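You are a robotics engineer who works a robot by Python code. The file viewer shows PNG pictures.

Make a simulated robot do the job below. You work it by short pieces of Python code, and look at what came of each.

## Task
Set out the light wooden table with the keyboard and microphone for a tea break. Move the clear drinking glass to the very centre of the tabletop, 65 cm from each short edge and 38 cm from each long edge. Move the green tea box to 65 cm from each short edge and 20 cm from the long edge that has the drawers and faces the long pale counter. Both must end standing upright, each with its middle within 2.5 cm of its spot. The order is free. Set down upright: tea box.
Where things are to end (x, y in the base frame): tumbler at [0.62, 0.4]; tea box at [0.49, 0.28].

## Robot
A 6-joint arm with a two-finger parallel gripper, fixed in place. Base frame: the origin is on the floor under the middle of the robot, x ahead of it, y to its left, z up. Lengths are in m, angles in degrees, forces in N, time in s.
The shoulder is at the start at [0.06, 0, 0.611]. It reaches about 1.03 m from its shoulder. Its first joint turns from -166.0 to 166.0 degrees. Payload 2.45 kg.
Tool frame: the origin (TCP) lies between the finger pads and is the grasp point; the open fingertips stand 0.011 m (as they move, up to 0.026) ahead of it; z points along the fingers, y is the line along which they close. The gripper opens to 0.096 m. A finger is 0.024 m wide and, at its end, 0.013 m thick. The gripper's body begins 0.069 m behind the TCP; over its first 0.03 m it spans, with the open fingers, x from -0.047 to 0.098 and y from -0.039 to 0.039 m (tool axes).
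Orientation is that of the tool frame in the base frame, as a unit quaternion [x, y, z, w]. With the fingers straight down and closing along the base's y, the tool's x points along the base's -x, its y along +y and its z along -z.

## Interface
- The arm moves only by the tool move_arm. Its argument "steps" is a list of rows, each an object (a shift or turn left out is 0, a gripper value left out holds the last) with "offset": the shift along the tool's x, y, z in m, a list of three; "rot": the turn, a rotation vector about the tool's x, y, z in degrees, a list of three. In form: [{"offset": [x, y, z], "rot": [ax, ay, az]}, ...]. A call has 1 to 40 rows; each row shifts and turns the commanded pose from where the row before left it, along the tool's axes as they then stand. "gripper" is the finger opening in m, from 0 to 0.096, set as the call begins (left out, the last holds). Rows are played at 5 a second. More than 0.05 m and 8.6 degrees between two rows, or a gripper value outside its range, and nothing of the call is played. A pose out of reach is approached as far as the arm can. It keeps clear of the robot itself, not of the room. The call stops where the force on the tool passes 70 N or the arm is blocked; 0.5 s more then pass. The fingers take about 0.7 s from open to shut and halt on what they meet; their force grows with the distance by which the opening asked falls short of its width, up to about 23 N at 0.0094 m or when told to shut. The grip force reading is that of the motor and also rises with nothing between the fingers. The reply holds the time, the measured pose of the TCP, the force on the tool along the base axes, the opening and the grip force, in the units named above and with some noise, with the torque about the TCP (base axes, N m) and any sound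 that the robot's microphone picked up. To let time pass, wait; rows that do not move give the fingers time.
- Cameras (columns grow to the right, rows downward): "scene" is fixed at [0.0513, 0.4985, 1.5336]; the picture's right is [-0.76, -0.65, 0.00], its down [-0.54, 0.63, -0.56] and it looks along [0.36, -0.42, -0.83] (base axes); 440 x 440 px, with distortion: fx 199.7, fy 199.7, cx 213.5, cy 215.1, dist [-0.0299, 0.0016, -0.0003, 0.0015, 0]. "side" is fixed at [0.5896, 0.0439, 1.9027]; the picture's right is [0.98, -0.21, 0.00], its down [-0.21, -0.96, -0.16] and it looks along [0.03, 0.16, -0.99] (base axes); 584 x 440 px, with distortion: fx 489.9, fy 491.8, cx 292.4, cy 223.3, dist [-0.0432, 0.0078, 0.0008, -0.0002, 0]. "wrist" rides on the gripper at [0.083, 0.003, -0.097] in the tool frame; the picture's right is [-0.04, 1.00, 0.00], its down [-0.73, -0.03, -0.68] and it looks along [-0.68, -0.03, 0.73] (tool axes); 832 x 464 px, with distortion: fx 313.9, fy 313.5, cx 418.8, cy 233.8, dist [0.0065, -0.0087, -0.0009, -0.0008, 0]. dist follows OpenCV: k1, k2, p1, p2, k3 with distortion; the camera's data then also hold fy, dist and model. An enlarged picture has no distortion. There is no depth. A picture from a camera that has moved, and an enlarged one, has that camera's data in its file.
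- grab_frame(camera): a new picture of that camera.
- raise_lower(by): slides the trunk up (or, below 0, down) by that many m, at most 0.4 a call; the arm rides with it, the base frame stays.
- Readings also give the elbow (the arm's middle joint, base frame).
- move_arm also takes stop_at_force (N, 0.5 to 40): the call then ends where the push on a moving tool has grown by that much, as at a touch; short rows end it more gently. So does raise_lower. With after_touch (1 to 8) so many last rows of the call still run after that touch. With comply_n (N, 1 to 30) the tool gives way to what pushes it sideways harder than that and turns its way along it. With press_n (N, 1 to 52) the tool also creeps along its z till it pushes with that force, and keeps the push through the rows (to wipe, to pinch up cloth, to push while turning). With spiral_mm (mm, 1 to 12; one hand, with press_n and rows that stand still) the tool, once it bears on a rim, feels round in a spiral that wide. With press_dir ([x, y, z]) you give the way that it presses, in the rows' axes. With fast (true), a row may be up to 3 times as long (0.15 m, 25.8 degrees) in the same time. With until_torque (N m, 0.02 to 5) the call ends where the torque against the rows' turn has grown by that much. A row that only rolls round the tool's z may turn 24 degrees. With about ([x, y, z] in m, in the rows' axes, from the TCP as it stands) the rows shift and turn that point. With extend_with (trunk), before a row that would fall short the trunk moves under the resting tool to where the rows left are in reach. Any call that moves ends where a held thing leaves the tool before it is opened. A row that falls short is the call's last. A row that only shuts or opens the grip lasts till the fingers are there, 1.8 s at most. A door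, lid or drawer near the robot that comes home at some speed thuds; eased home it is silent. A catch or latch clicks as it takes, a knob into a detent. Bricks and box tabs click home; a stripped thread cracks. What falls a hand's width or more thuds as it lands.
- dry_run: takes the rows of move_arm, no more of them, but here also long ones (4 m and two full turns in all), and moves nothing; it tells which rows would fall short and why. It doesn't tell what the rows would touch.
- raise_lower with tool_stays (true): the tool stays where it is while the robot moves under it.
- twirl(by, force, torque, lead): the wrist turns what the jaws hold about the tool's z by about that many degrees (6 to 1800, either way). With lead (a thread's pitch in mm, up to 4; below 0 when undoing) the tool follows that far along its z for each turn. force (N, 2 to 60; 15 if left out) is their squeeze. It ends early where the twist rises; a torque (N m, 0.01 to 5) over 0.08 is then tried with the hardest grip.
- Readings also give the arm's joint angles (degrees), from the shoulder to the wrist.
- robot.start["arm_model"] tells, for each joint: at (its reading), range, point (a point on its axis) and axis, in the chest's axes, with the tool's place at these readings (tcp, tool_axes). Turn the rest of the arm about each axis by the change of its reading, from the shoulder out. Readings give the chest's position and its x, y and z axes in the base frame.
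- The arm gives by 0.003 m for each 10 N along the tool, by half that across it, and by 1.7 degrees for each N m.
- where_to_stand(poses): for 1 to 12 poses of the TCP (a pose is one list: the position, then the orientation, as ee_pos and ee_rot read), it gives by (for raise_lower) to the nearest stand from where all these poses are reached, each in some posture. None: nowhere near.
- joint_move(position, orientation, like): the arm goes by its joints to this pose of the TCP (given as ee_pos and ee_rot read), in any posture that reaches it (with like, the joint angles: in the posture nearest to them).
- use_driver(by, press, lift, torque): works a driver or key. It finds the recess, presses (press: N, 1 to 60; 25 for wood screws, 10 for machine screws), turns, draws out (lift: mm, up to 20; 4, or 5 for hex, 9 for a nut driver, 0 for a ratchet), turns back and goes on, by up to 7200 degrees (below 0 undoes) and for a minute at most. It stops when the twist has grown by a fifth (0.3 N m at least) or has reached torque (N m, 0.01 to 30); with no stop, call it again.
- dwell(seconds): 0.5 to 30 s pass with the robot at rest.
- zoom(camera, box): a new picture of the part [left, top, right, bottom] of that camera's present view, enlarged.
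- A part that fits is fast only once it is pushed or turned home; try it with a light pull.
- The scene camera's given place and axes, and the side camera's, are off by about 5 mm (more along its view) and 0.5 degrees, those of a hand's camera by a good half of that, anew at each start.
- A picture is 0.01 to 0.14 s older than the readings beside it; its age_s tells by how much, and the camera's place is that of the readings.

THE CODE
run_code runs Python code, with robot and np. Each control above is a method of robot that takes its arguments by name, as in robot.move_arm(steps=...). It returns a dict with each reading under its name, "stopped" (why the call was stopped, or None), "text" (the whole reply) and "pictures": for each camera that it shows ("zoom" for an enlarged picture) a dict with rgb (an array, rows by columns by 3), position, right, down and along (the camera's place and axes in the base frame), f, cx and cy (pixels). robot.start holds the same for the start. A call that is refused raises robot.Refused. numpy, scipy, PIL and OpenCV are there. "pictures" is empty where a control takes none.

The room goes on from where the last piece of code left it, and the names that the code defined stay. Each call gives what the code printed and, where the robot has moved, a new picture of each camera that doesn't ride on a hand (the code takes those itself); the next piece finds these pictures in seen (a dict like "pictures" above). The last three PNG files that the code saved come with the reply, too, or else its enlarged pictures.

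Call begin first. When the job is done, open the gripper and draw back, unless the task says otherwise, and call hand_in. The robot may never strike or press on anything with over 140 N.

Request:
begin()

```text
The code runs in /workdir/runs/start0.
time_s: 0.0
ee_pos: [0.3624, -0.0673, 0.9939]
ee_rot: [-0.001, 1.0, 0.0, 0.0]
wrist_force: [0.5, 0.3, -1.2]
wrist_torque: [-0.02, 0.01, 0.04]
grip_width: 0.0963
grip_force: 0.1
joint angles: [12.3, -9.3, 0.0, 75.9, 0.0, 113.4, -12.4]
elbow: [0.0343, 0.0079, 1.0259]
trunk travel left (down, up): [-0.146, 0.004]
chest position: [0.0004, 0.0001, 0.6115]
chest axes: [[1.0, 0.0004, 0.0], [-0.0004, 1.0, -0.0001], [0.0, 0.0001, 1.0]]
at 0 s; pictures: scene, side
```

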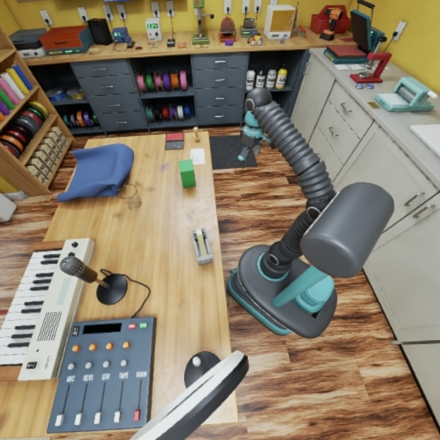

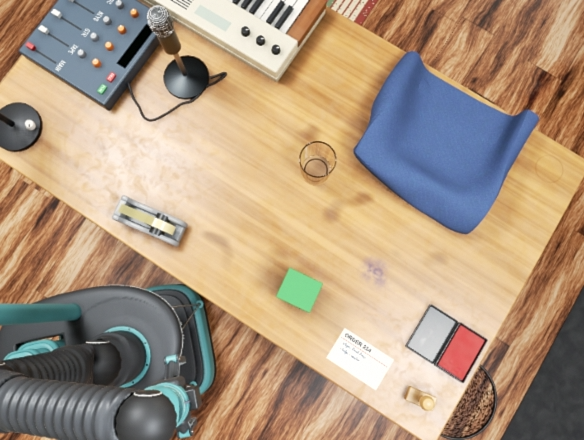

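```python
print(robot.start.keys())
print(robot.start['text'])
print(robot.start['arm_model'])
for k,v in robot.start['pictures'].items():
    print(k,{a:b for a,b in v.items() if a!='rgb'})
z1=robot.zoom(camera='side',box=[270,120,370,200])
z2=robot.zoom(camera='side',box=[250,250,350,330])
z3=robot.zoom(camera='scene',box=[100,140,220,230])
for z in (z1,z2,z3):
    print({a:b for a,b in z['pictures']['zoom'].items() if a!='rgb'}, z['pictures']['zoom']['rgb'].shape)
```

```text
dict_keys(['stopped', 'text', 'time_s', 'ee_pos', 'ee_rot', 'wrist_force', 'wrist_torque', 'grip_width', 'grip_force', 'joint angles', 'elbow', 'trunk travel left (down, up)', 'chest position', 'chest axes', 'pictures', 'arm_model'])
time_s: 0.0
ee_pos: [0.3624, -0.0673, 0.9939]
ee_rot: [-0.001, 1.0, 0.0, 0.0]
wrist_force: [0.5, 0.3, -1.2]
wrist_torque: [-0.02, 0.01, 0.04]
grip_width: 0.0963
grip_force: 0.1
joint angles: [12.3, -9.3, 0.0, 75.9, 0.0, 113.4, -12.4]
elbow: [0.0343, 0.0079, 1.0259]
trunk travel left (down, up): [-0.146, 0.004]
chest position: [0.0004, 0.0001, 0.6115]
chest axes: [[1.0, 0.0004, 0.0], [-0.0004, 1.0, -0.0001], [0.0, 0.0001, 1.0]]
{'at': [12.34, -9.29, 0.0, 75.92, 0.0, 113.36, -12.39], 'range': [[-164.0, 164.0], [-84.0, 118.0], [0.0, 0.0], [2.0, 147.0], [-164.0, 164.0], [-115.0, 115.0], [-172.0, 172.0]], 'point': [[0.06, 0.0, -0.1749], [0.06, 0.0, 0.0001], [0.0403, 0.0043, 0.1232], [0.033, 0.0058, 0.4171], [0.1277, -0.0149, 0.5026], [0.3619, -0.0661, 0.6061], [0.3619, -0.0661, 0.5361]], 'axis': [[0.0, 0.0001, -1.0], [0.2138, 0.9769, 0.0001], [0.0, 0.0, 0.0], [0.2138, 0.9769, 0.0001], [0.8968, -0.1963, 0.3966], [0.2138, 0.9769, 0.0001], [0.0001, 0.0001, -1.0]], 'slides': [False, False, False, False, False, False, False], 'tcp': [0.3619, -0.0661, 0.3845], 'tool_axes': [[-1.0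, -0.0007, -0.0001], [-0.0007, 1.0, 0.0001], [0.0001, 0.0001, -1.0]]}
scene {'position': array([0.0513, 0.4985, 1.5336]), 'right': array([-0.7567, -0.6537,  0.    ]), 'down': array([-0.5438,  0.6295, -0.555 ]), 'along': array([ 0.3628, -0.42  , -0.8319]), 'f': 199.7, 'cx': 213.5, 'cy': 215.1, 'fy': 199.7, 'dist': array([-0.0299,  0.0016, -0.0003,  0.0015,  0.    ]), 'model': 'radial', 'age_s': 0.021}
wrist {'position': array([ 0.2797, -0.0626,  1.0919]), 'right': array([4.060e-02, 9.991e-01, 2.000e-04]), 'down': array([ 0.7338, -0.0299,  0.6787]), 'along': array([ 0.6782, -0.0274, -0.7343]), 'f': 313.9, 'cx': 418.8, 'cy': 233.8, 'fy': 313.5, 'dist': array([ 0.0065, -0.0087, -0.0009, -0.0008,  0.    ]), 'model': 'radial', 'age_s': 0.045}
side {'position': array([0.5896, 0.0439, 1.9027]), 'right': array([ 0.9772, -0.2123,  0.    ]), 'down': array([-0.2095, -0.9643, -0.1618]), 'along': array([ 0.0344,  0.1581, -0.9868]), 'f': 489.9, 'cx': 292.4, 'cy': 223.3, 'fy': 491.8, 'dist': array([-0.0432,  0.0078,  0.0008, -0.0002,  0.    ]), 'model': 'radial', 'age_s': 0.02}
{'position': array([0.5896, 0.0439, 1.9027]), 'right': array([ 0.9772, -0.2123,  0.    ]), 'down': array([-0.2095, -0.9643, -0.1618]), 'along': array([ 0.0344,  0.1581, -0.9868]), 'f': 2707.3, 'cx': 138.7, 'cy': 570.8, 'age_s': 0.02} (443, 584, 3)
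{'position': array([0.5896, 0.0439, 1.9027]), 'right': array([ 0.9772, -0.2123,  0.    ]), 'down': array([-0.2095, -0.9643, -0.1618]), 'along': array([ 0.0344,  0.1581, -0.9868]), 'f': 2712.9, 'cx': 249.7, 'cy': -147.2, 'age_s': 0.02} (443, 584, 3)
{'position': array([0.0513, 0.4985, 1.5336]), 'right': array([-0.7567, -0.6537,  0.    ]), 'down': array([-0.5438,  0.6295, -0.555 ]), 'along': array([ 0.3628, -0.42  , -0.8319]), 'f': 720.7, 'cx': 416.5, 'cy': 330.3, 'age_s': 0.021} (440, 440, 3)
at 0 s; pictures: 002_zoom.png, 003_zoom.png, 004_zoom.png
```

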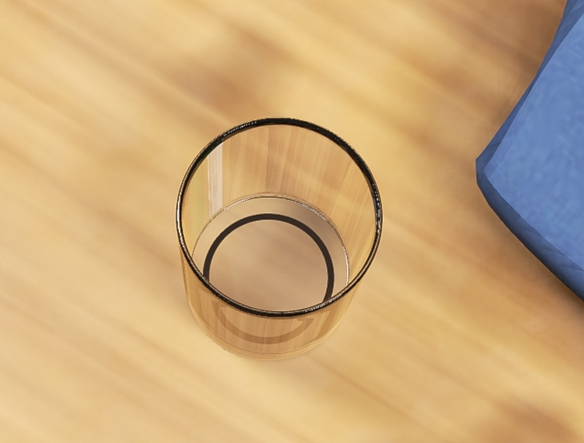

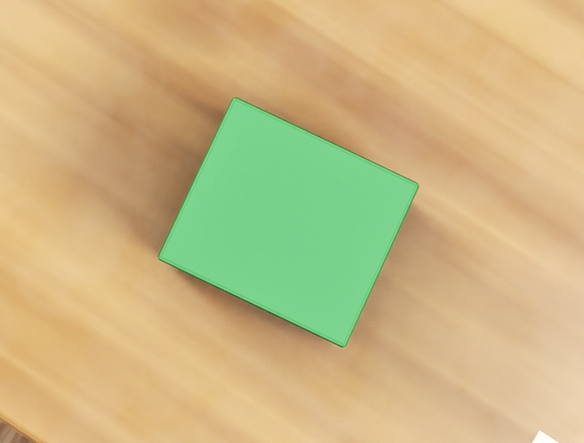

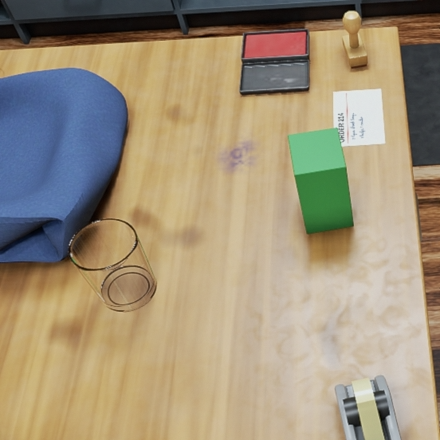

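```python
import cv2
from PIL import Image
from scipy.spatial.transform import Rotation as Rot
np.set_printoptions(precision=4,suppress=True)
def ray(c,u,v):
    if 'dist' in c and c['dist'] is not None:
        K=np.array([[c['f'],0,c['cx']],[0,c.get('fy',c['f']),c['cy']],[0,0,1]])
        x,y=cv2.undistortPoints(np.array([[[u,v]]],float),K,np.array(c['dist'],float))[0,0]
    else:
        x,y=(u-c['cx'])/c['f'],(v-c['cy'])/c.get('fy',c['f'])
    d=np.array(c['right'])*x+np.array(c['down'])*y+np.array(c['along'])
    return np.array(c['position']),d/np.linalg.norm(d)
def onz(c,u,v,z):
    p,d=ray(c,u,v); return p+d*(z-p[2])/d[2]
def tri(*obs):
    A=np.zeros((3,3));b=np.zeros(3);rs=[]
    for c,u,v in obs:
        p,d=ray(c,u,v);M=np.eye(3)-np.outer(d,d);A+=M;b+=M@p;rs.append((p,M))
    X=np.linalg.solve(A,b)
    return X,[round(float(np.linalg.norm(M@(X-p))),4) for p,M in rs]
def proj(c,X):
    X=np.atleast_2d(np.array(X,float))-np.array(c['position'])
    P=np.stack([X@np.array(c['right']),X@np.array(c['down']),X@np.array(c['along'])],1)
    K=np.array([[c['f'],0,c['cx']],[0,c.get('fy',c['f']),c['cy']],[0,0,1]])
    dist=np.array(c['dist'],float) if c.get('dist') is not None else np.zeros(5)
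    return cv2.projectPoints(P,np.zeros(3),np.zeros(3),K,dist)[0][:,0]
Z1,Z2,Z3=[z['pictures']['zoom'] for z in (z1,z2,z3)]
S0=robot.start['pictures']['side'];C0=robot.start['pictures']['scene']
print('glass rim',tri((Z1,279,217),(Z3,103,244)))
print('box corners')
for a,b in [((234,97),(295,174)),((419,185),(288,135)),((345,347),(338,128)),((159,259),(346,167))]:
    print(tri((Z2,*a),(Z3,*b)))
print('paper')
for a,b in [((344,328),(333,92)),((393,360),(333,92)),((376,390),(381,89)),((327,358),(385,144))]:
    print(tri((S0,*a),(Z3,*b)))
w=robot.grab_frame(camera='wrist')
W0=w['pictures']['wrist']
Image.fromarray(W0['rgb']).save('w0.png')
Image.fromarray(S0['rgb']).resize((1168,880),Image.LANCZOS).save('s0.png')
Image.fromarray(C0['rgb']).resize((1100,1100),Image.LANCZOS).save('c0.png')
```

```text
glass rim (array([0.7037, 0.325 , 0.8811]), [0.0088, 0.0088])
box corners
(array([0.5943, 0.11  , 0.9049]), [0.008, 0.008])
(array([0.6541, 0.0647, 0.9022]), [0.0075, 0.0075])
(array([0.6146, 0.0135, 0.9023]), [0.0076, 0.0076])
(array([0.5556, 0.0591, 0.9037]), [0.0072, 0.0072])
paper
(array([ 0.6736, -0.0327,  0.9008]), [0.0107, 0.0107])
(array([ 0.7762, -0.1278,  0.7925]), [0.0067, 0.0067])
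(array([ 0.7238, -0.1822,  0.7925]), [0.0075, 0.0075])
(array([ 0.6342, -0.0928,  0.7918]), [0.0075, 0.0075])
at 0 s; pictures: w0.png, s0.png, c0.png
```

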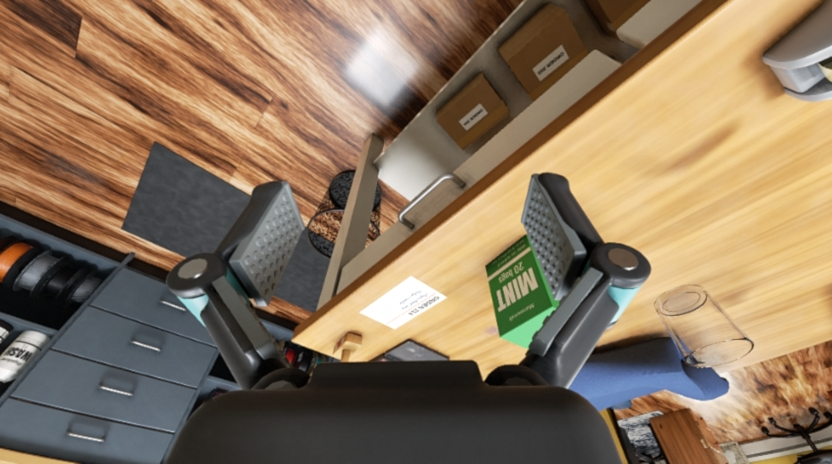

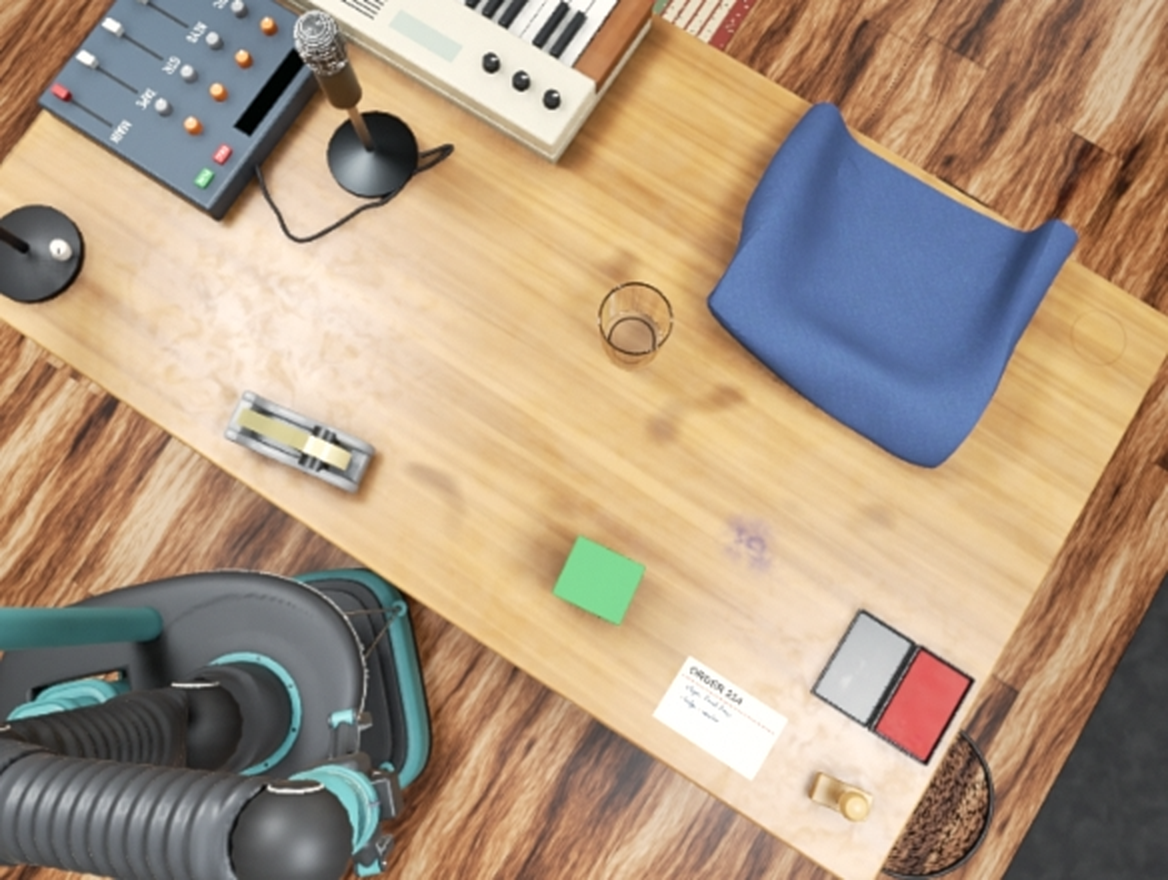

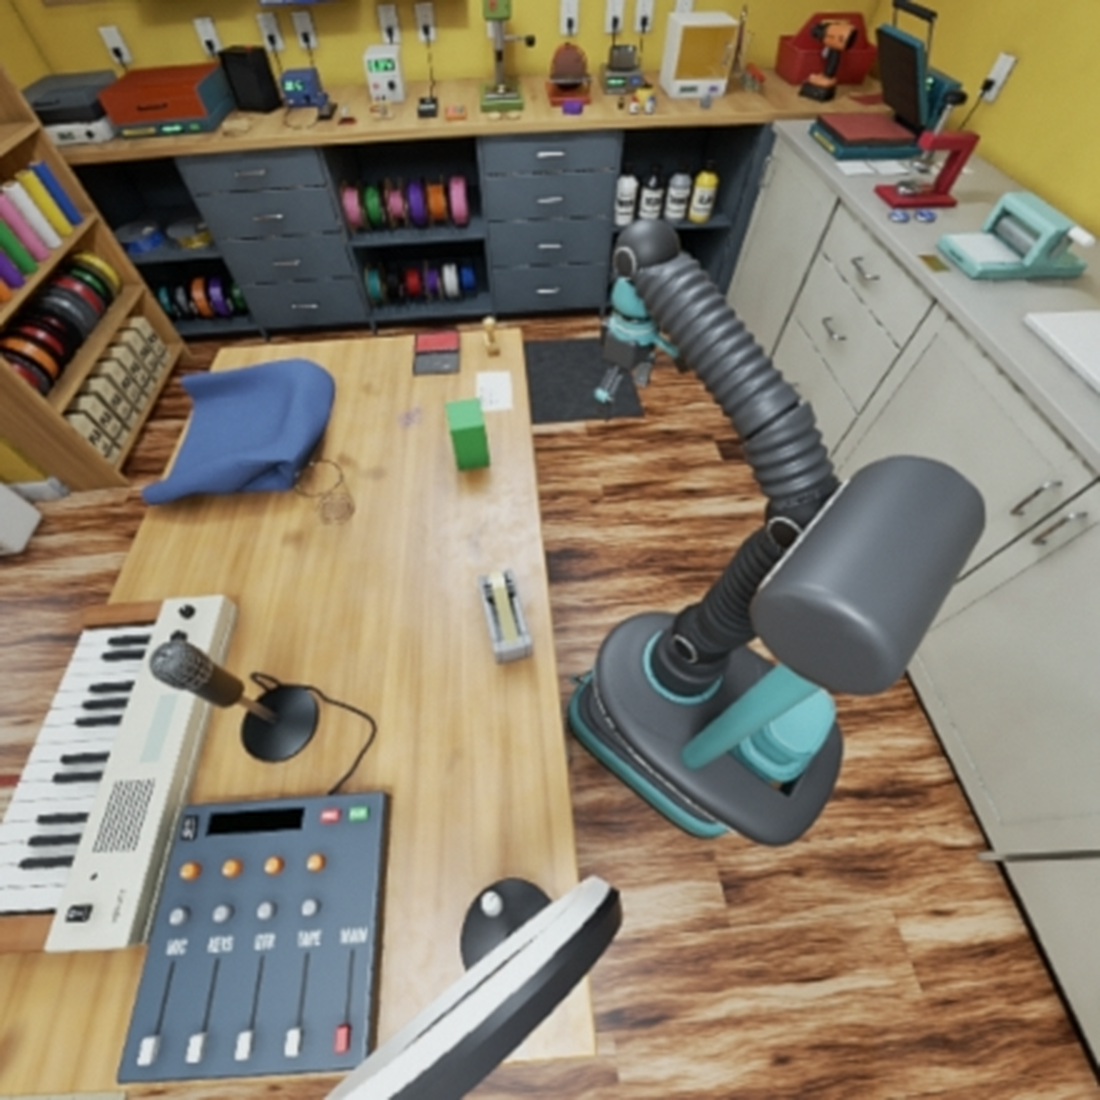

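```python
print('paper side+wrist')
pp=[((344,328),(448,297),(334,146)),((393,360),(394,330),(333,92)),((376.5,389.5),(360,312),(381,89)),((326.5,358),(411,276),(385,144))]
for a,b,c in pp:
    print(tri((S0,*a),(W0,*b)),tri((Z3,*c),(W0,*b)),tri((S0,*a),(W0,*b),(Z3,*c)))
print('table corner',tri((W0,294,339),(Z3,399,26)))
for z in (0.75,0.77,0.79):
    print(z)
    print(' scene corners',[onz(C0,u/2.5,v/2.5,z)[:2] for u,v in [(521,328),(217,348),(594,1054)]])
    print(' side edge',[onz(S0,u/2,v/2,z)[:2] for u,v in [(0,318),(400,572),(875,878),(1165,350),(655,15),(1160,313),(0,195)]])
print(proj(S0,[[0.62,0.4,0.77],[0.49,0.28,0.77]])*2)
```

```text
paper side+wrist
(array([ 0.6903, -0.0325,  0.7963]), [0.0006, 0.0006]) (array([ 0.6707, -0.0341,  0.8091]), [0.0012, 0.0012]) (array([ 0.6844, -0.0354,  0.7995]), [0.0066, 0.0021, 0.0082])
(array([ 0.7793, -0.1242,  0.7997]), [0.0025, 0.0025]) (array([ 0.7599, -0.1229,  0.8082]), [0.003, 0.003]) (array([ 0.7746, -0.1259,  0.7991]), [0.0064, 0.0032, 0.008])
(array([ 0.7298, -0.1776,  0.7938]), [0.002, 0.002]) (array([ 0.7039, -0.1726,  0.8103]), [0.0008, 0.0008]) (array([ 0.7237, -0.1796,  0.7962]), [0.0076, 0.002, 0.0093])
(array([ 0.6381, -0.0876,  0.7948]), [0.0009, 0.0009]) (array([ 0.6181, -0.0865,  0.8091]), [0.002, 0.002]) (array([ 0.6325, -0.0899,  0.7974]), [0.0065, 0.0024, 0.0084])
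table corner (array([ 0.7853, -0.3056,  0.8125]), [0.003, 0.003])
0.75
 scene corners [array([ 0.8539, -0.3786]), array([1.4008, 0.193 ]), array([-0.1201,  0.5935])]
 side edge [array([-0.0434,  0.5397]), array([0.3871, 0.1298]), array([ 0.8447, -0.3187]), array([1.3534, 0.1946]), array([0.8389, 0.7618]), array([1.3619, 0.2409]), array([-0.0261,  0.701 ])]
0.77
 scene corners [array([ 0.8334, -0.3562]), array([1.3664, 0.2008]), array([-0.1157,  0.5911])]
 side edge [array([-0.0324,  0.5311]), array([0.3906, 0.1283]), array([ 0.8403, -0.3124]), array([1.3401, 0.192 ]), array([0.8346, 0.7493]), array([1.3485, 0.2375]), array([-0.0154,  0.6896])]
0.79
 scene corners [array([ 0.8129, -0.3338]), array([1.3319, 0.2086]), array([-0.1114,  0.5887])]
 side edge [array([-0.0214,  0.5225]), array([0.3941, 0.1268]), array([ 0.8359, -0.3061]), array([1.3269, 0.1894]), array([0.8302, 0.7369]), array([1.3351, 0.2341]), array([-0.0047,  0.6782])]
[[546.5734 307.4212]
 [459.4351 426.5274]]
at 0 s; pictures: none, as the robot has not moved
```

```python
state=dict(robot.start)
def upd(r):
    global state
    if 'ee_pos' in r: state=r
    return r
def orient(yaw,tilt):
    # fingers down, tool x toward the robot; tilt leans the fingers outward along yaw
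    R0=Rot.from_quat([0,1,0,0])
    return Rot.from_euler('z',yaw,degrees=True)*Rot.from_euler('y',-tilt,degrees=True)*R0
def cur():
    return np.array(state['ee_pos']),Rot.from_quat(state['ee_rot'])
def rows_to(p0,R0,p1,R1,step=0.025,astep=5,ease=True):
    p1=np.array(p1,float);rv=(R0.inv()*R1).as_rotvec()
    n=max(1,int(np.ceil(max(np.linalg.norm(p1-p0)/step,np.degrees(np.linalg.norm(rv))/astep))))
    if ease and n>=2:
        n=int(np.ceil(n*1.5)); t=np.linspace(0,1,n+1); s=t*t*(3-2*t)
    else: s=np.linspace(0,1,n+1)
    rows=[]
    for i in range(n):
        Ri=R0*Rot.from_rotvec(rv*s[i])
        rows.append({'offset':[float(x) for x in Ri.inv().apply((p1-p0)*(s[i+1]-s[i]))],'rot':[float(x) for x in np.degrees(rv*(s[i+1]-s[i]))]})
    return rows
def show(r):
    print({k:r.get(k) for k in ('stopped','time_s','ee_pos','ee_rot','wrist_force','wrist_torque','grip_width','grip_force','joint angles')})
def go(p,R=None,step=0.025,astep=5,ease=True,**kw):
    p0,R0=cur()
    rows=rows_to(p0,R0,p,R0 if R is None else R,step,astep,ease)
    assert len(rows)<=40,len(rows)
    r=upd(robot.move_arm(steps=rows,**kw));show(r);return r
def dry(way):
    p0,R0=cur();rows=[]
    for p,R in way:
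        rows+=rows_to(p0,R0,p,R,9,400,False);p0,R0=np.array(p,float),R
    print(robot.dry_run(steps=rows)['text'])
Rg=orient(27,30);print(Rg.as_matrix())
dry([([0.50,0.20,1.0],orient(27,15)),([0.65,0.297,0.96],Rg),([0.708,0.325,0.855],Rg),([0.708,0.325,0.89],Rg),([0.62,0.40,0.89],orient(35,30)),([0.62,0.40,0.855],orient(35,30)),([0.57,0.365,0.96],orient(35,30))])
print('mic',tri((S0,160,20),(C0,70,266)))
print('blue corner',tri((S0,355,150),(C0,122,185)))
print('tape',tri((S0,150,221),(C0,201,244)))
```

```text
[[-0.7716 -0.454   0.4455]
 [-0.3932  0.891   0.227 ]
 [-0.5     0.     -0.866 ]]
every row is in reach
mic (array([0.4511, 0.6186, 1.0379]), [0.0072, 0.0072])
blue corner (array([0.7832, 0.322 , 0.8631]), [0.0214, 0.0214])
tape (array([0.3125, 0.2824, 0.8293]), [0.0081, 0.0081])
at 0 s; pictures: scene, side
```

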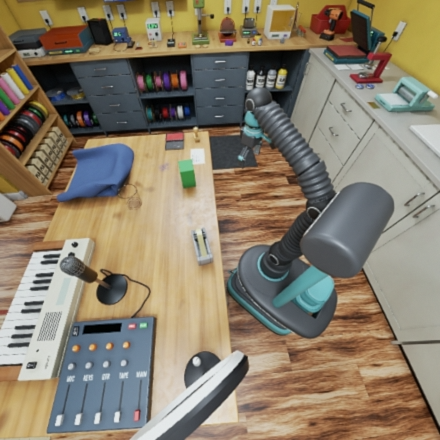

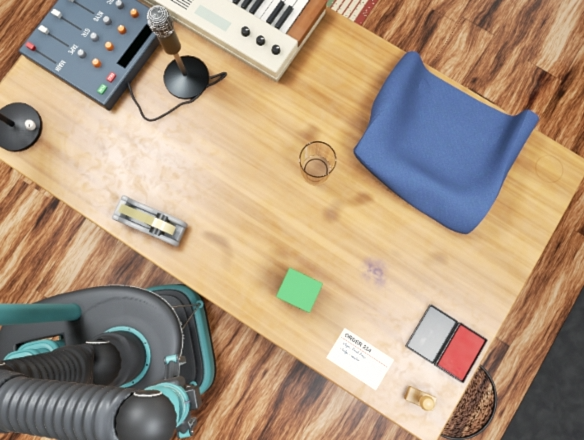

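```python
def wrist(name):
    r=upd(robot.grab_frame(camera='wrist'));c=r['pictures']['wrist']
    Image.fromarray(c['rgb']).resize((1248,696),Image.LANCZOS).save(name+'.png');return c
go([0.50,0.20,1.0],orient(27,15),step=0.03)
W1=wrist('w1')
go([0.64,0.29,0.97],Rg)
W2=wrist('w2')
```

```text
{'stopped': None, 'time_s': 3.8, 'ee_pos': [0.4996, 0.2015, 1.0019], 'ee_rot': [-0.23, 0.965, 0.032, 0.125], 'wrist_force': [-0.4, 0.5, 0.1], 'wrist_torque': [0.01, 0.02, 0.01], 'grip_width': 0.0963, 'grip_force': 0.0, 'joint angles': [-24.2, 7.8, 0.0, 57.3, 0.9, 100.2, -2.4]}
{'stopped': None, 'time_s': 6.5, 'ee_pos': [0.6388, 0.2894, 0.9703], 'ee_rot': [-0.227, 0.939, 0.058, 0.253], 'wrist_force': [0.1, 0.2, -0.7], 'wrist_torque': [0.0, -0.01, -0.02], 'grip_width': 0.0963, 'grip_force': 0.0, 'joint angles': [-26.6, 22.4, 0.0, 45.5, 0.0, 82.0, -0.7]}
at 6 s; pictures: scene, side, w1.png, w2.png
```

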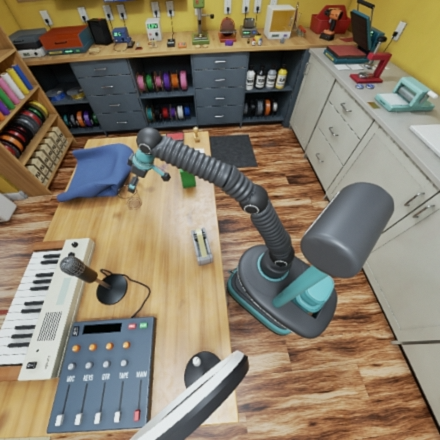

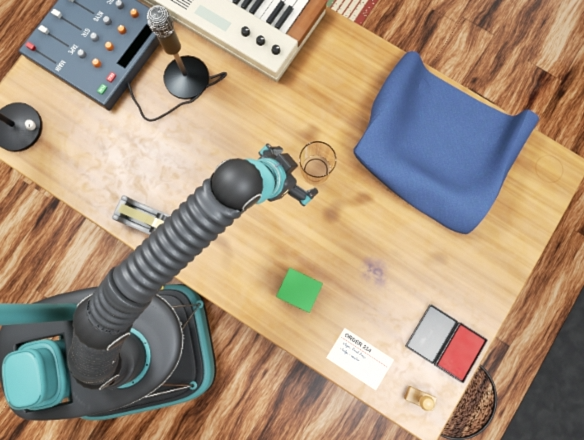

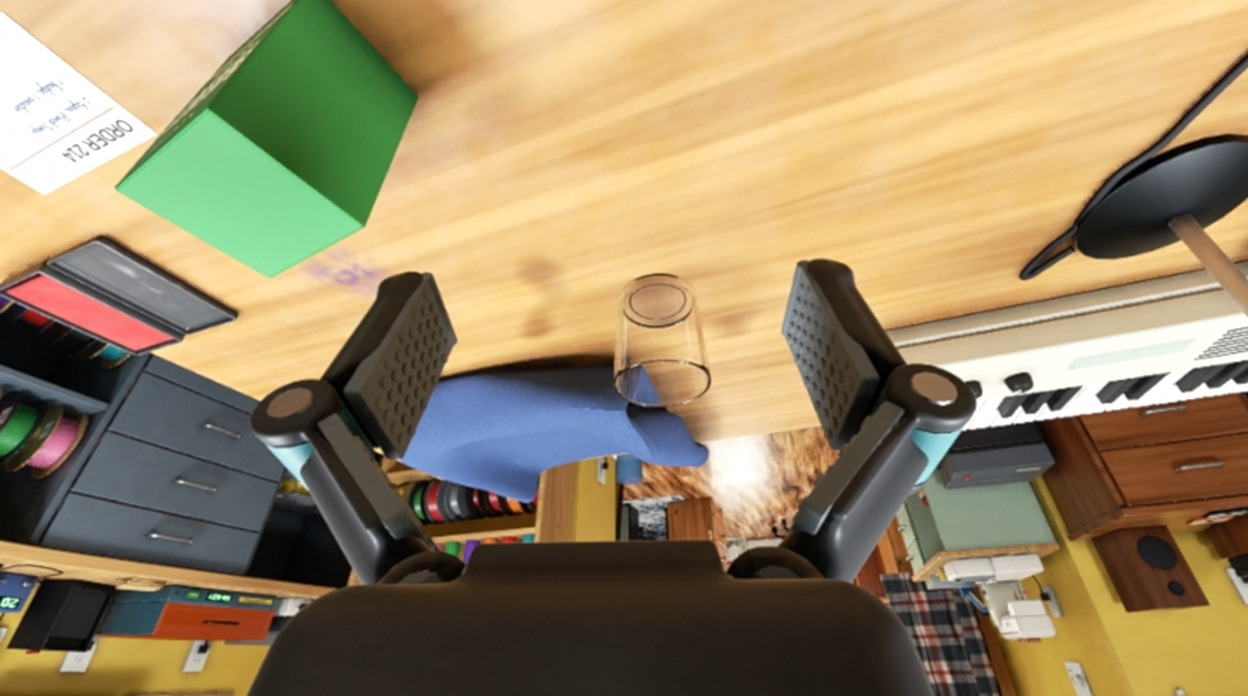

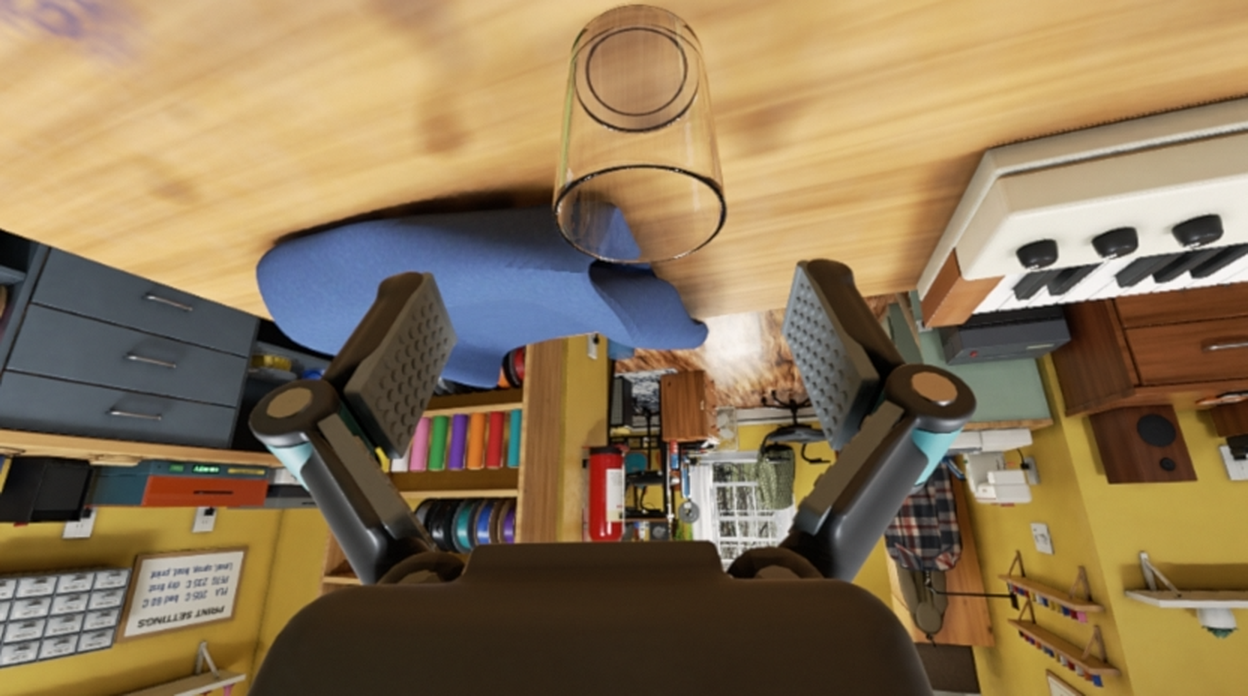

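```python
from scipy.optimize import least_squares
def s15(u,v): return ((u+0.5)/1.5-0.5,(v+0.5)/1.5-0.5)
def fitcirc(obs,x0):
    def res(x):
        out=[]
        for c,pts,w in obs:
            t=np.linspace(0,2*np.pi,1440)
            P=proj(c,np.c_[x[0]+x[3]*np.cos(t),x[1]+x[3]*np.sin(t),np.full_like(t,x[2])])
            l,r,tp,b=pts
            out+=list(w*np.array([P[:,0].min()-l,P[:,0].max()-r,P[:,1].min()-tp,P[:,1].max()-b]))
        return np.array(out)
    s=least_squares(res,x0,x_scale=0.01,diff_step=1e-4);return s.x,s.fun
f=lambda *a:[(x+0.5)/1.5-0.5 for x in a]
o1=(W1,f(614,711,359,406),1);o2=(W2,f(554,727,165,263),1);o3=(Z1,[176,383,117,317],0.1)
print(fitcirc([o1,o2],[0.7,0.32,0.88,0.04]))
print(fitcirc([o1,o2,o3],[0.7,0.32,0.88,0.04]))
print(fitcirc([o2,o3],[0.7,0.32,0.88,0.04]))
print('box')
for a,b in [((234,97),(364,226)),((419,185),(270,277)),((345,347),(116,188)),((159,259),(208,108))]:
    print(tri((Z2,*a),(W1,*s15(*b))))
print('paper',tri((S0,344,328),(W1,*s15(156,135))),tri((W0,448,297),(W1,*s15(156,135))),tri((W0,394,330),(W1,*s15(46,194))))
print('box bottom corner',[onz(W1,*s15(417,95),z) for z in (0.78,0.79,0.80)])
print('glass base near',[onz(W2,*s15(636,4),z) for z in (0.78,0.79,0.80)])
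print('blue',tri((W1,*s15(627,405)),(W2,*s15(590,264))),tri((W1,*s15(640,366)),(W2,*s15(612,204))))
```

```text
(array([0.6902, 0.3206, 0.8976, 0.0374]), array([ 0.3117, -0.8429, -0.2605, -1.1165, -0.2694,  0.5531,  0.2862,
        0.4631]))
(array([0.7055, 0.3287, 0.887 , 0.0406]), array([-1.1661, -0.3423, -1.742 , -1.4912,  0.5189,  0.4265,  1.1936,
        0.6752, -0.5954, -0.3676,  0.6675,  0.8852]))
(array([0.7086, 0.33  , 0.8842, 0.0414]), array([ 0.1298,  0.0548,  0.1063, -0.0819, -0.0954,  0.4455,  0.2566,
        0.7734]))
box
(array([0.5988, 0.1142, 0.9042]), [0.0021, 0.0021])
(array([0.658 , 0.0685, 0.9045]), [0.0021, 0.0021])
(array([0.6183, 0.0173, 0.9045]), [0.0024, 0.0024])
(array([0.5592, 0.0626, 0.9046]), [0.0022, 0.0022])
paper (array([ 0.6891, -0.0333,  0.7975]), [0.0017, 0.0017]) (array([ 0.6862, -0.0334,  0.7993]), [0.0, 0.0]) (array([ 0.7817, -0.1266,  0.796 ]), [0.0023, 0.0023])
box bottom corner [array([0.6066, 0.1098, 0.78  ]), array([0.5998, 0.1115, 0.79  ]), array([0.593 , 0.1131, 0.8   ])]
glass base near [array([0.6824, 0.3171, 0.78  ]), array([0.6759, 0.3137, 0.79  ]), array([0.6693, 0.3103, 0.8   ])]
blue (array([0.7629, 0.3241, 0.8824]), [0.0007, 0.0007]) (array([0.7591, 0.3367, 0.8402]), [0.0001, 0.0001])
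at 6 s; pictures: none, as the robot has not moved
```

```python
G=np.array([0.705,0.329,0.858]);zt=Rg.apply([0,0,1])
go(G-0.075*zt,Rg,step=0.015)
upd(robot.dwell(seconds=0.5))
W3=wrist('w3')
print(proj(W3,[state['ee_pos']])*1.5)
```

```text
{'stopped': None, 'time_s': 8.3, 'ee_pos': [0.6713, 0.3131, 0.9238], 'ee_rot': [-0.226, 0.938, 0.063, 0.254], 'wrist_force': [0.1, -0.1, -0.4], 'wrist_torque': [0.06, 0.04, 0.01], 'grip_width': 0.0963, 'grip_force': 0.2, 'joint angles': [-26.9, 26.0, 0.0, 47.5, 0.3, 76.2, -0.1]}
[[631.4601 334.9383]]
at 9 s; pictures: scene, side, w3.png
```

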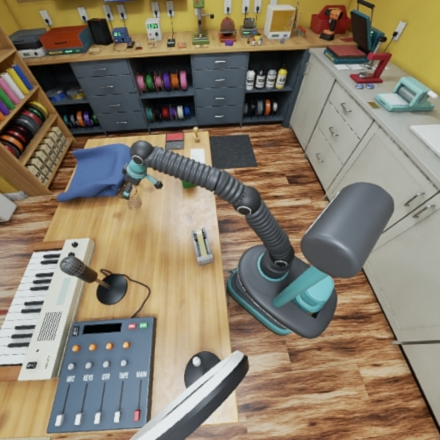

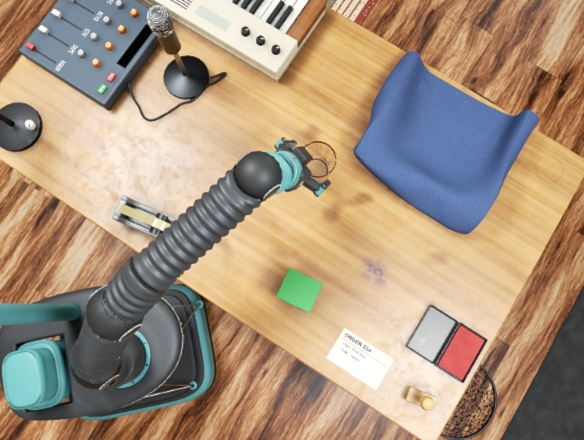

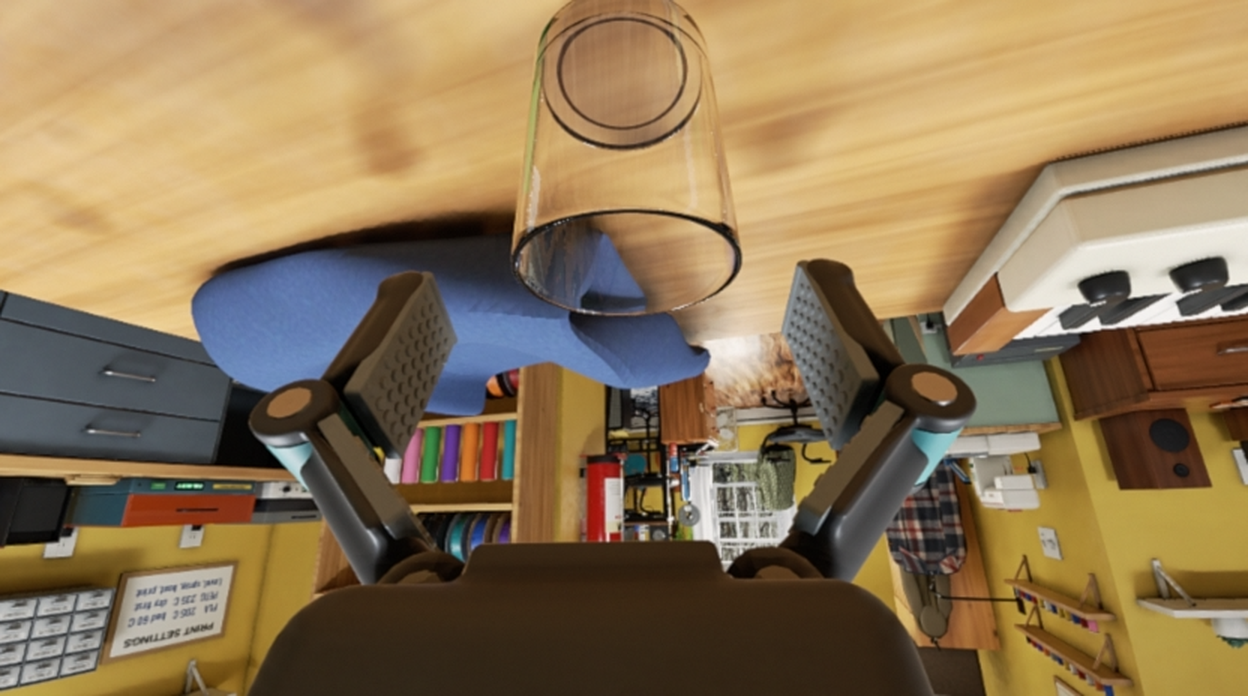

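```python
o4=(W3,f(512,742,209,316),1)
for ob in ([o1,o2,o4],[o2,o4],[o4,o3],[o1,o2,o4,o3]):
    x,e=fitcirc(ob,[0.7,0.32,0.88,0.04]);p,R=cur();print(x,np.abs(e).max(),R.inv().apply(x[:3]-p))
p,R=cur()
go(p+R.apply([0,0.002,0.035]),R,step=0.006,ease=False,stop_at_force=4)
W4=wrist('w4')
```

```text
[0.6984 0.3246 0.8915 0.0391] 1.6773860516738068 [-0.0088 -0.0014  0.0422]
[0.6997 0.3251 0.8905 0.0394] 0.557168452350993 [-0.0095 -0.0015  0.0437]
[0.7081 0.329  0.8859 0.0418] 1.0546184876737243 [-0.0152 -0.0019  0.0525]
[0.7043 0.3276 0.8879 0.0406] 1.784482987007891 [-0.0127 -0.0014  0.0487]
{'stopped': None, 'time_s': 10.8, 'ee_pos': [0.687, 0.3233, 0.8931], 'ee_rot': [-0.226, 0.938, 0.063, 0.254], 'wrist_force': [0.0, -0.2, -0.1], 'wrist_torque': [0.01, 0.03, -0.01], 'grip_width': 0.0963, 'grip_force': 0.0, 'joint angles': [-27.1, 27.5, 0.0, 49.8, 0.3, 72.3, 0.0]}
at 11 s; pictures: scene, side, w4.png
```

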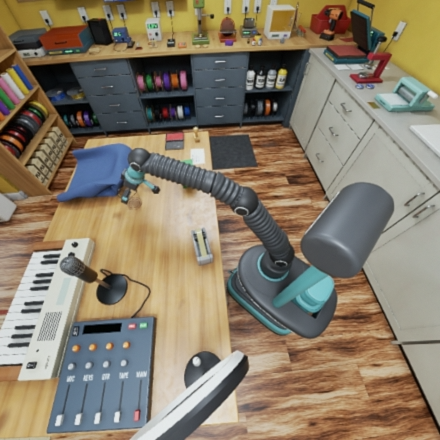

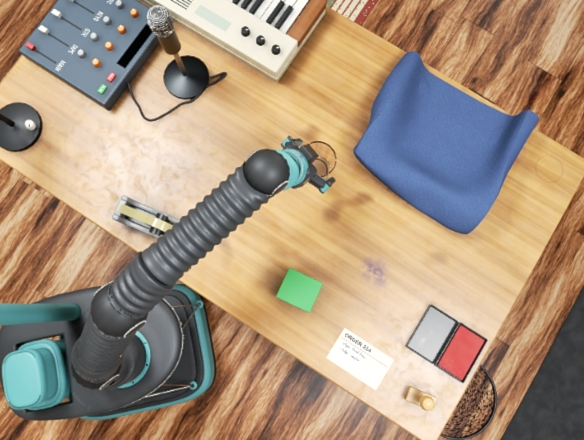

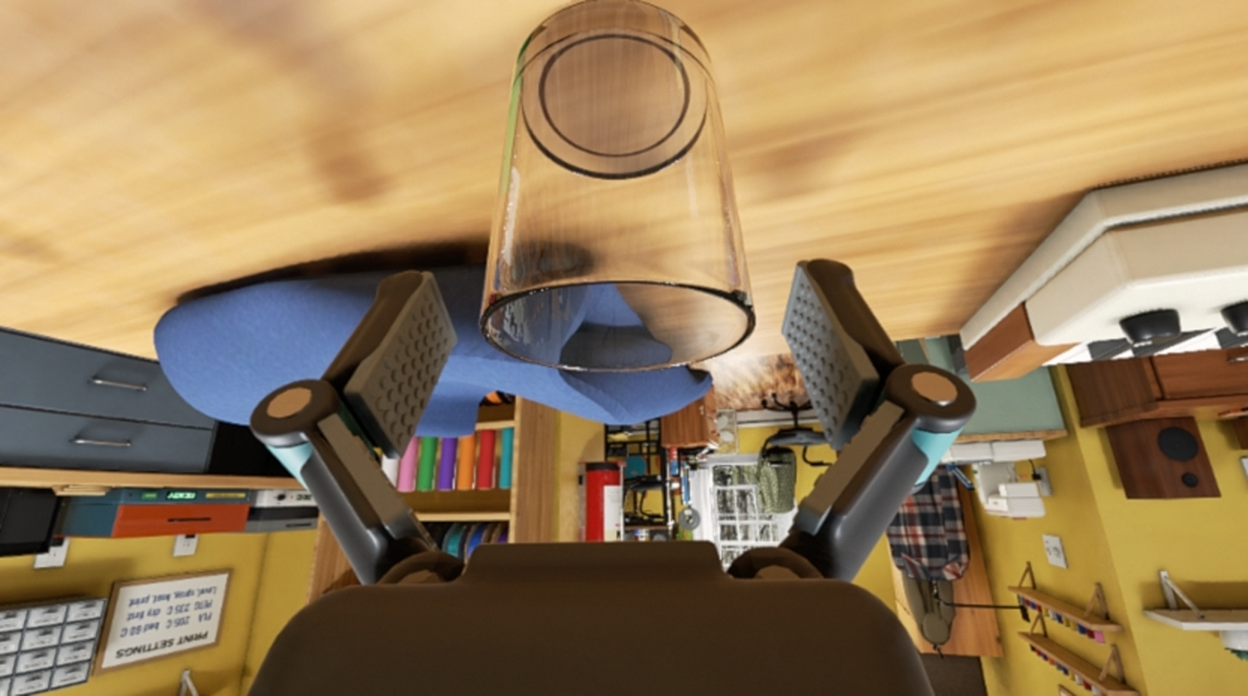

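```python
o5=(W4,f(480,755,281,372),1)
for ob in ([o1,o2,o4,o5],[o2,o4,o5],[o1,o2,o4,o5,o3]):
    x,e=fitcirc(ob,[0.7,0.32,0.88,0.04]);p,R=cur();print(x,np.abs(e).max(),R.inv().apply(x[:3]-p))
go([0.7012,0.3302,0.859],Rg,step=0.006,ease=False,stop_at_force=4)
W5=wrist('w5')
zz=robot.zoom(camera='side',box=[260,110,380,210]);Image.fromarray(zz['pictures']['zoom']['rgb']).save('z.png')
```

```text
[0.701  0.3256 0.8898 0.0398] 1.7585011122774858 [-0.01   -0.0044  0.0097]
[0.7009 0.3254 0.8897 0.0397] 1.0612540581861936 [-0.0098 -0.0045  0.0096]
[0.703  0.3265 0.8889 0.0403] 1.7958034758520398 [-0.0114 -0.0044  0.0116]
{'stopped': None, 'time_s': 12.6, 'ee_pos': [0.7012, 0.3283, 0.8602], 'ee_rot': [-0.227, 0.939, 0.061, 0.25], 'wrist_force': [-0.3, -0.6, 0.1], 'wrist_torque': [0.01, -0.02, 0.03], 'grip_width': 0.0963, 'grip_force': 0.0, 'joint angles': [-27.1, 29.0, 0.0, 52.5, 0.1, 68.7, 0.0]}
at 13 s; pictures: scene, side, w5.png, z.png
```

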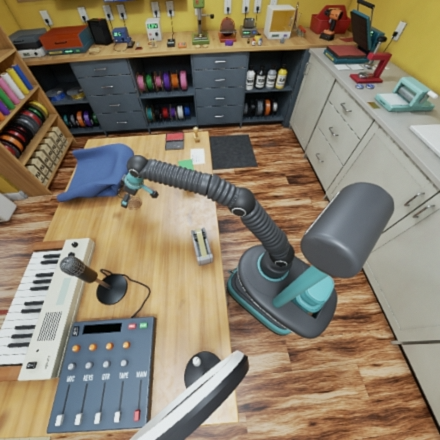

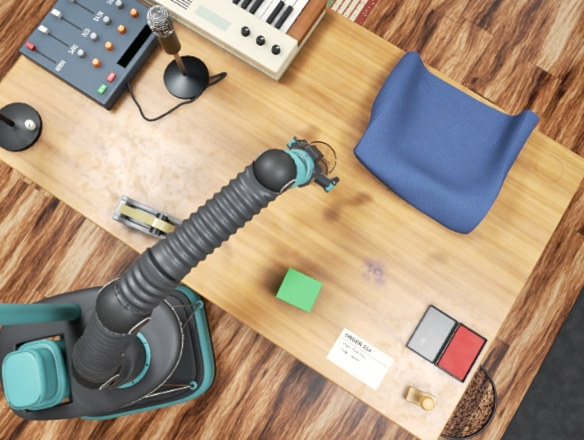

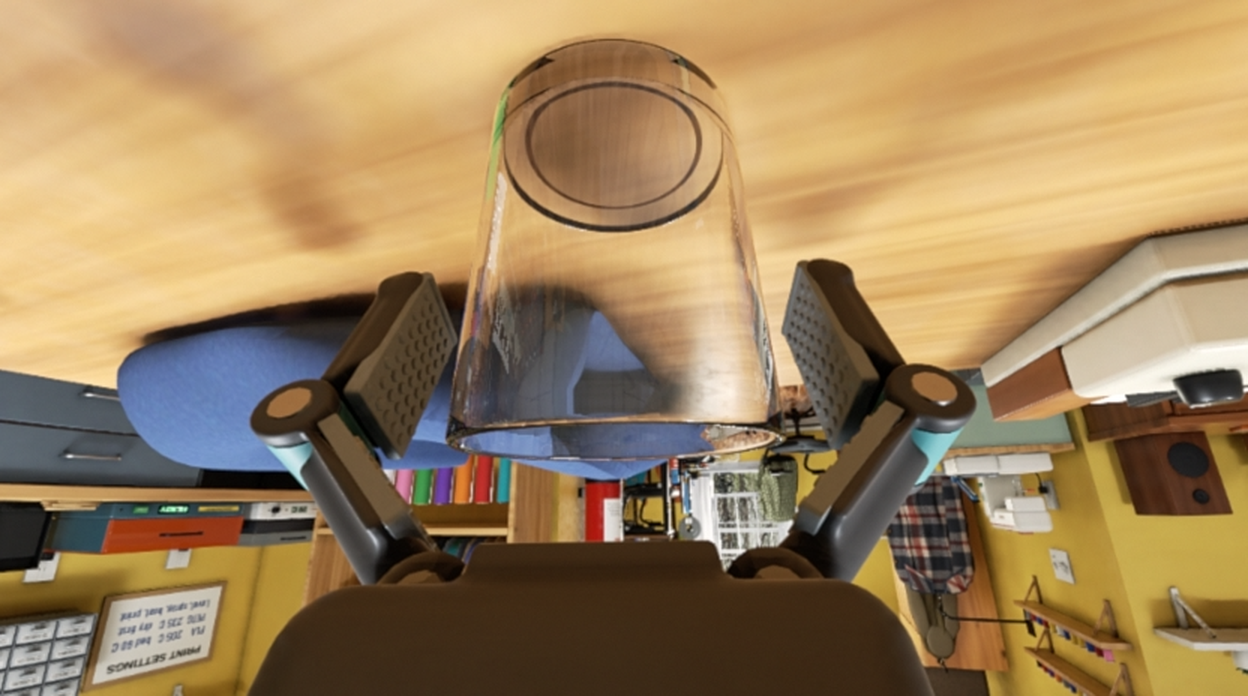

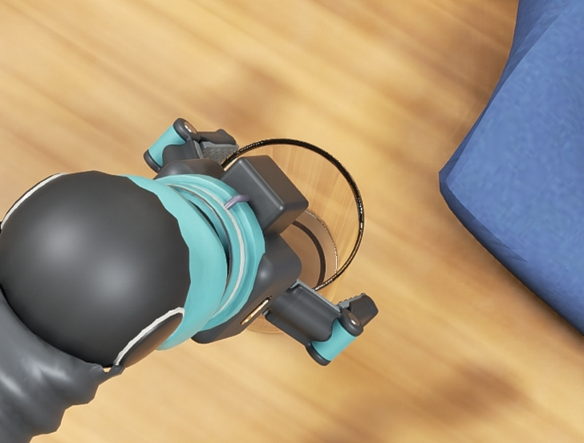

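```python
still=lambda n:[{'offset':[0,0,0],'rot':[0,0,0]} for _ in range(n)]
def grip(w,n=4):
    r=upd(robot.move_arm(steps=still(n),gripper=w));show(r);return r
grip(0.084);grip(0.078);grip(0.072)
W6=wrist('w6')
```

```text
{'stopped': None, 'time_s': 14.0, 'ee_pos': [0.7015, 0.3285, 0.8598], 'ee_rot': [-0.223, 0.94, 0.061, 0.249], 'wrist_force': [0.2, 0.1, -0.1], 'wrist_torque': [0.0, -0.02, 0.02], 'grip_width': 0.0839, 'grip_force': 0.1, 'joint angles': [-27.2, 29.1, 0.0, 52.4, -0.2, 68.7, 0.6]}
{'stopped': None, 'time_s': 15.4, 'ee_pos': [0.7015, 0.3283, 0.8597], 'ee_rot': [-0.225, 0.94, 0.06, 0.249], 'wrist_force': [-0.2, 0.2, -0.6], 'wrist_torque': [0.0, 0.02, -0.03], 'grip_width': 0.078, 'grip_force': 0.0, 'joint angles': [-27.2, 29.1, 0.0, 52.4, 0.0, 68.7, 0.3]}
{'stopped': None, 'time_s': 17.1, 'ee_pos': [0.701, 0.3288, 0.859], 'ee_rot': [-0.225, 0.94, 0.06, 0.249], 'wrist_force': [0.3, -0.1, -0.1], 'wrist_torque': [0.03, 0.06, -0.02], 'grip_width': 0.0758, 'grip_force': 7.2, 'joint angles': [-27.2, 29.0, 0.0, 52.5, 0.0, 68.6, 0.3]}
at 17 s; pictures: scene, side, w6.png
```

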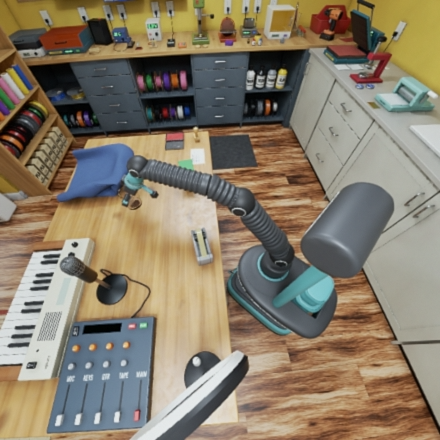

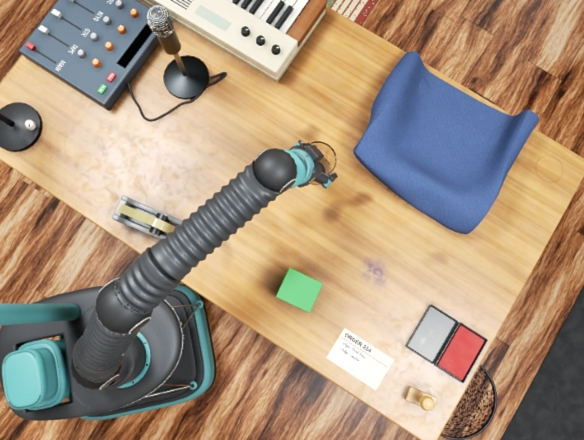

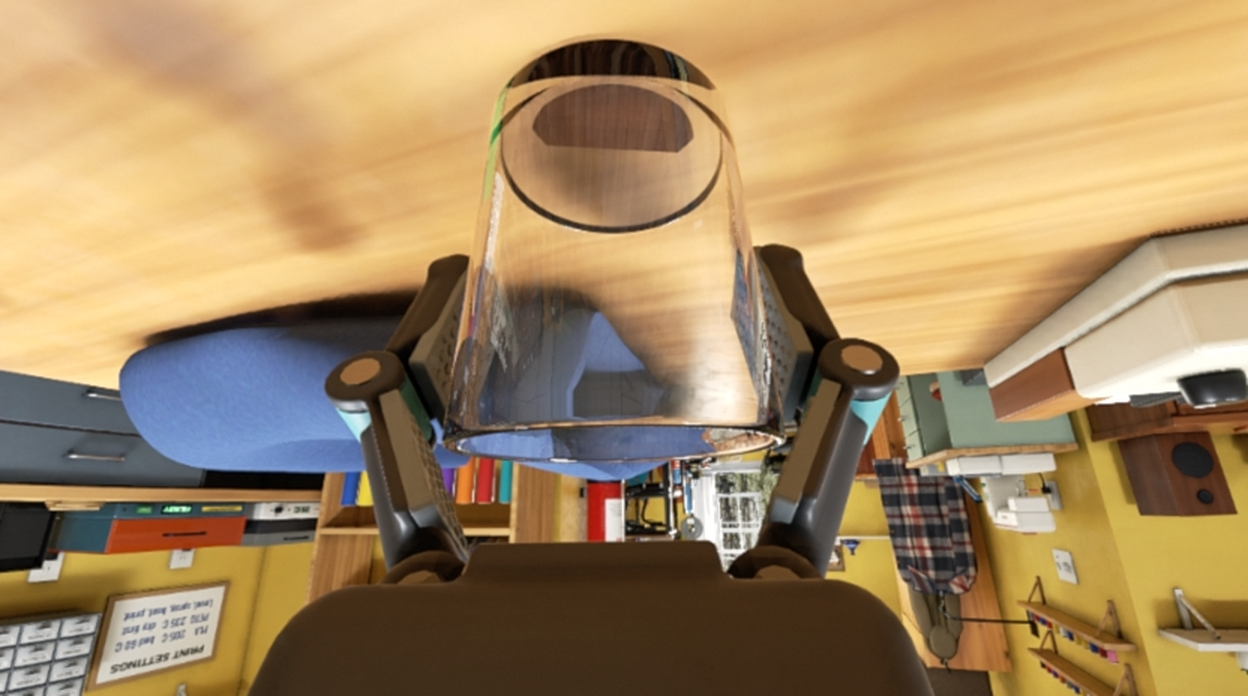

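```python
grip(0.068)
pg,Rgrip=cur()
go(pg+[-0.004,0,0.03],Rgrip,step=0.007)
show(upd(robot.dwell(seconds=1)))
W7=wrist('w7')
```

```text
{'stopped': None, 'time_s': 18.3, 'ee_pos': [0.7011, 0.3288, 0.859], 'ee_rot': [-0.224, 0.94, 0.059, 0.25], 'wrist_force': [0.0, -1.0, -0.2], 'wrist_torque': [-0.06, 0.0, -0.02], 'grip_width': 0.0758, 'grip_force': 18.0, 'joint angles': [-27.2, 29.1, 0.0, 52.5, -0.2, 68.7, 0.3]}
{'stopped': None, 'time_s': 20.4, 'ee_pos': [0.6979, 0.3292, 0.8909], 'ee_rot': [-0.226, 0.94, 0.061, 0.249], 'wrist_force': [-0.1, -0.5, -2.7], 'wrist_torque': [0.02, 0.02, 0.01], 'grip_width': 0.0758, 'grip_force': 13.5, 'joint angles': [-27.3, 30.4, 0.0, 45.4, -0.2, 74.5, 0.4]}
{'stopped': None, 'time_s': 21.4, 'ee_pos': [0.698, 0.3292, 0.8908], 'ee_rot': [-0.226, 0.94, 0.061, 0.249], 'wrist_force': [0.3, 0.3, -2.3], 'wrist_torque': [-0.01, 0.01, 0.02], 'grip_width': 0.0758, 'grip_force': 13.8, 'joint angles': [-27.3, 30.4, 0.0, 45.4, -0.2, 74.5, 0.4]}
at 21 s; pictures: scene, side, w7.png
```

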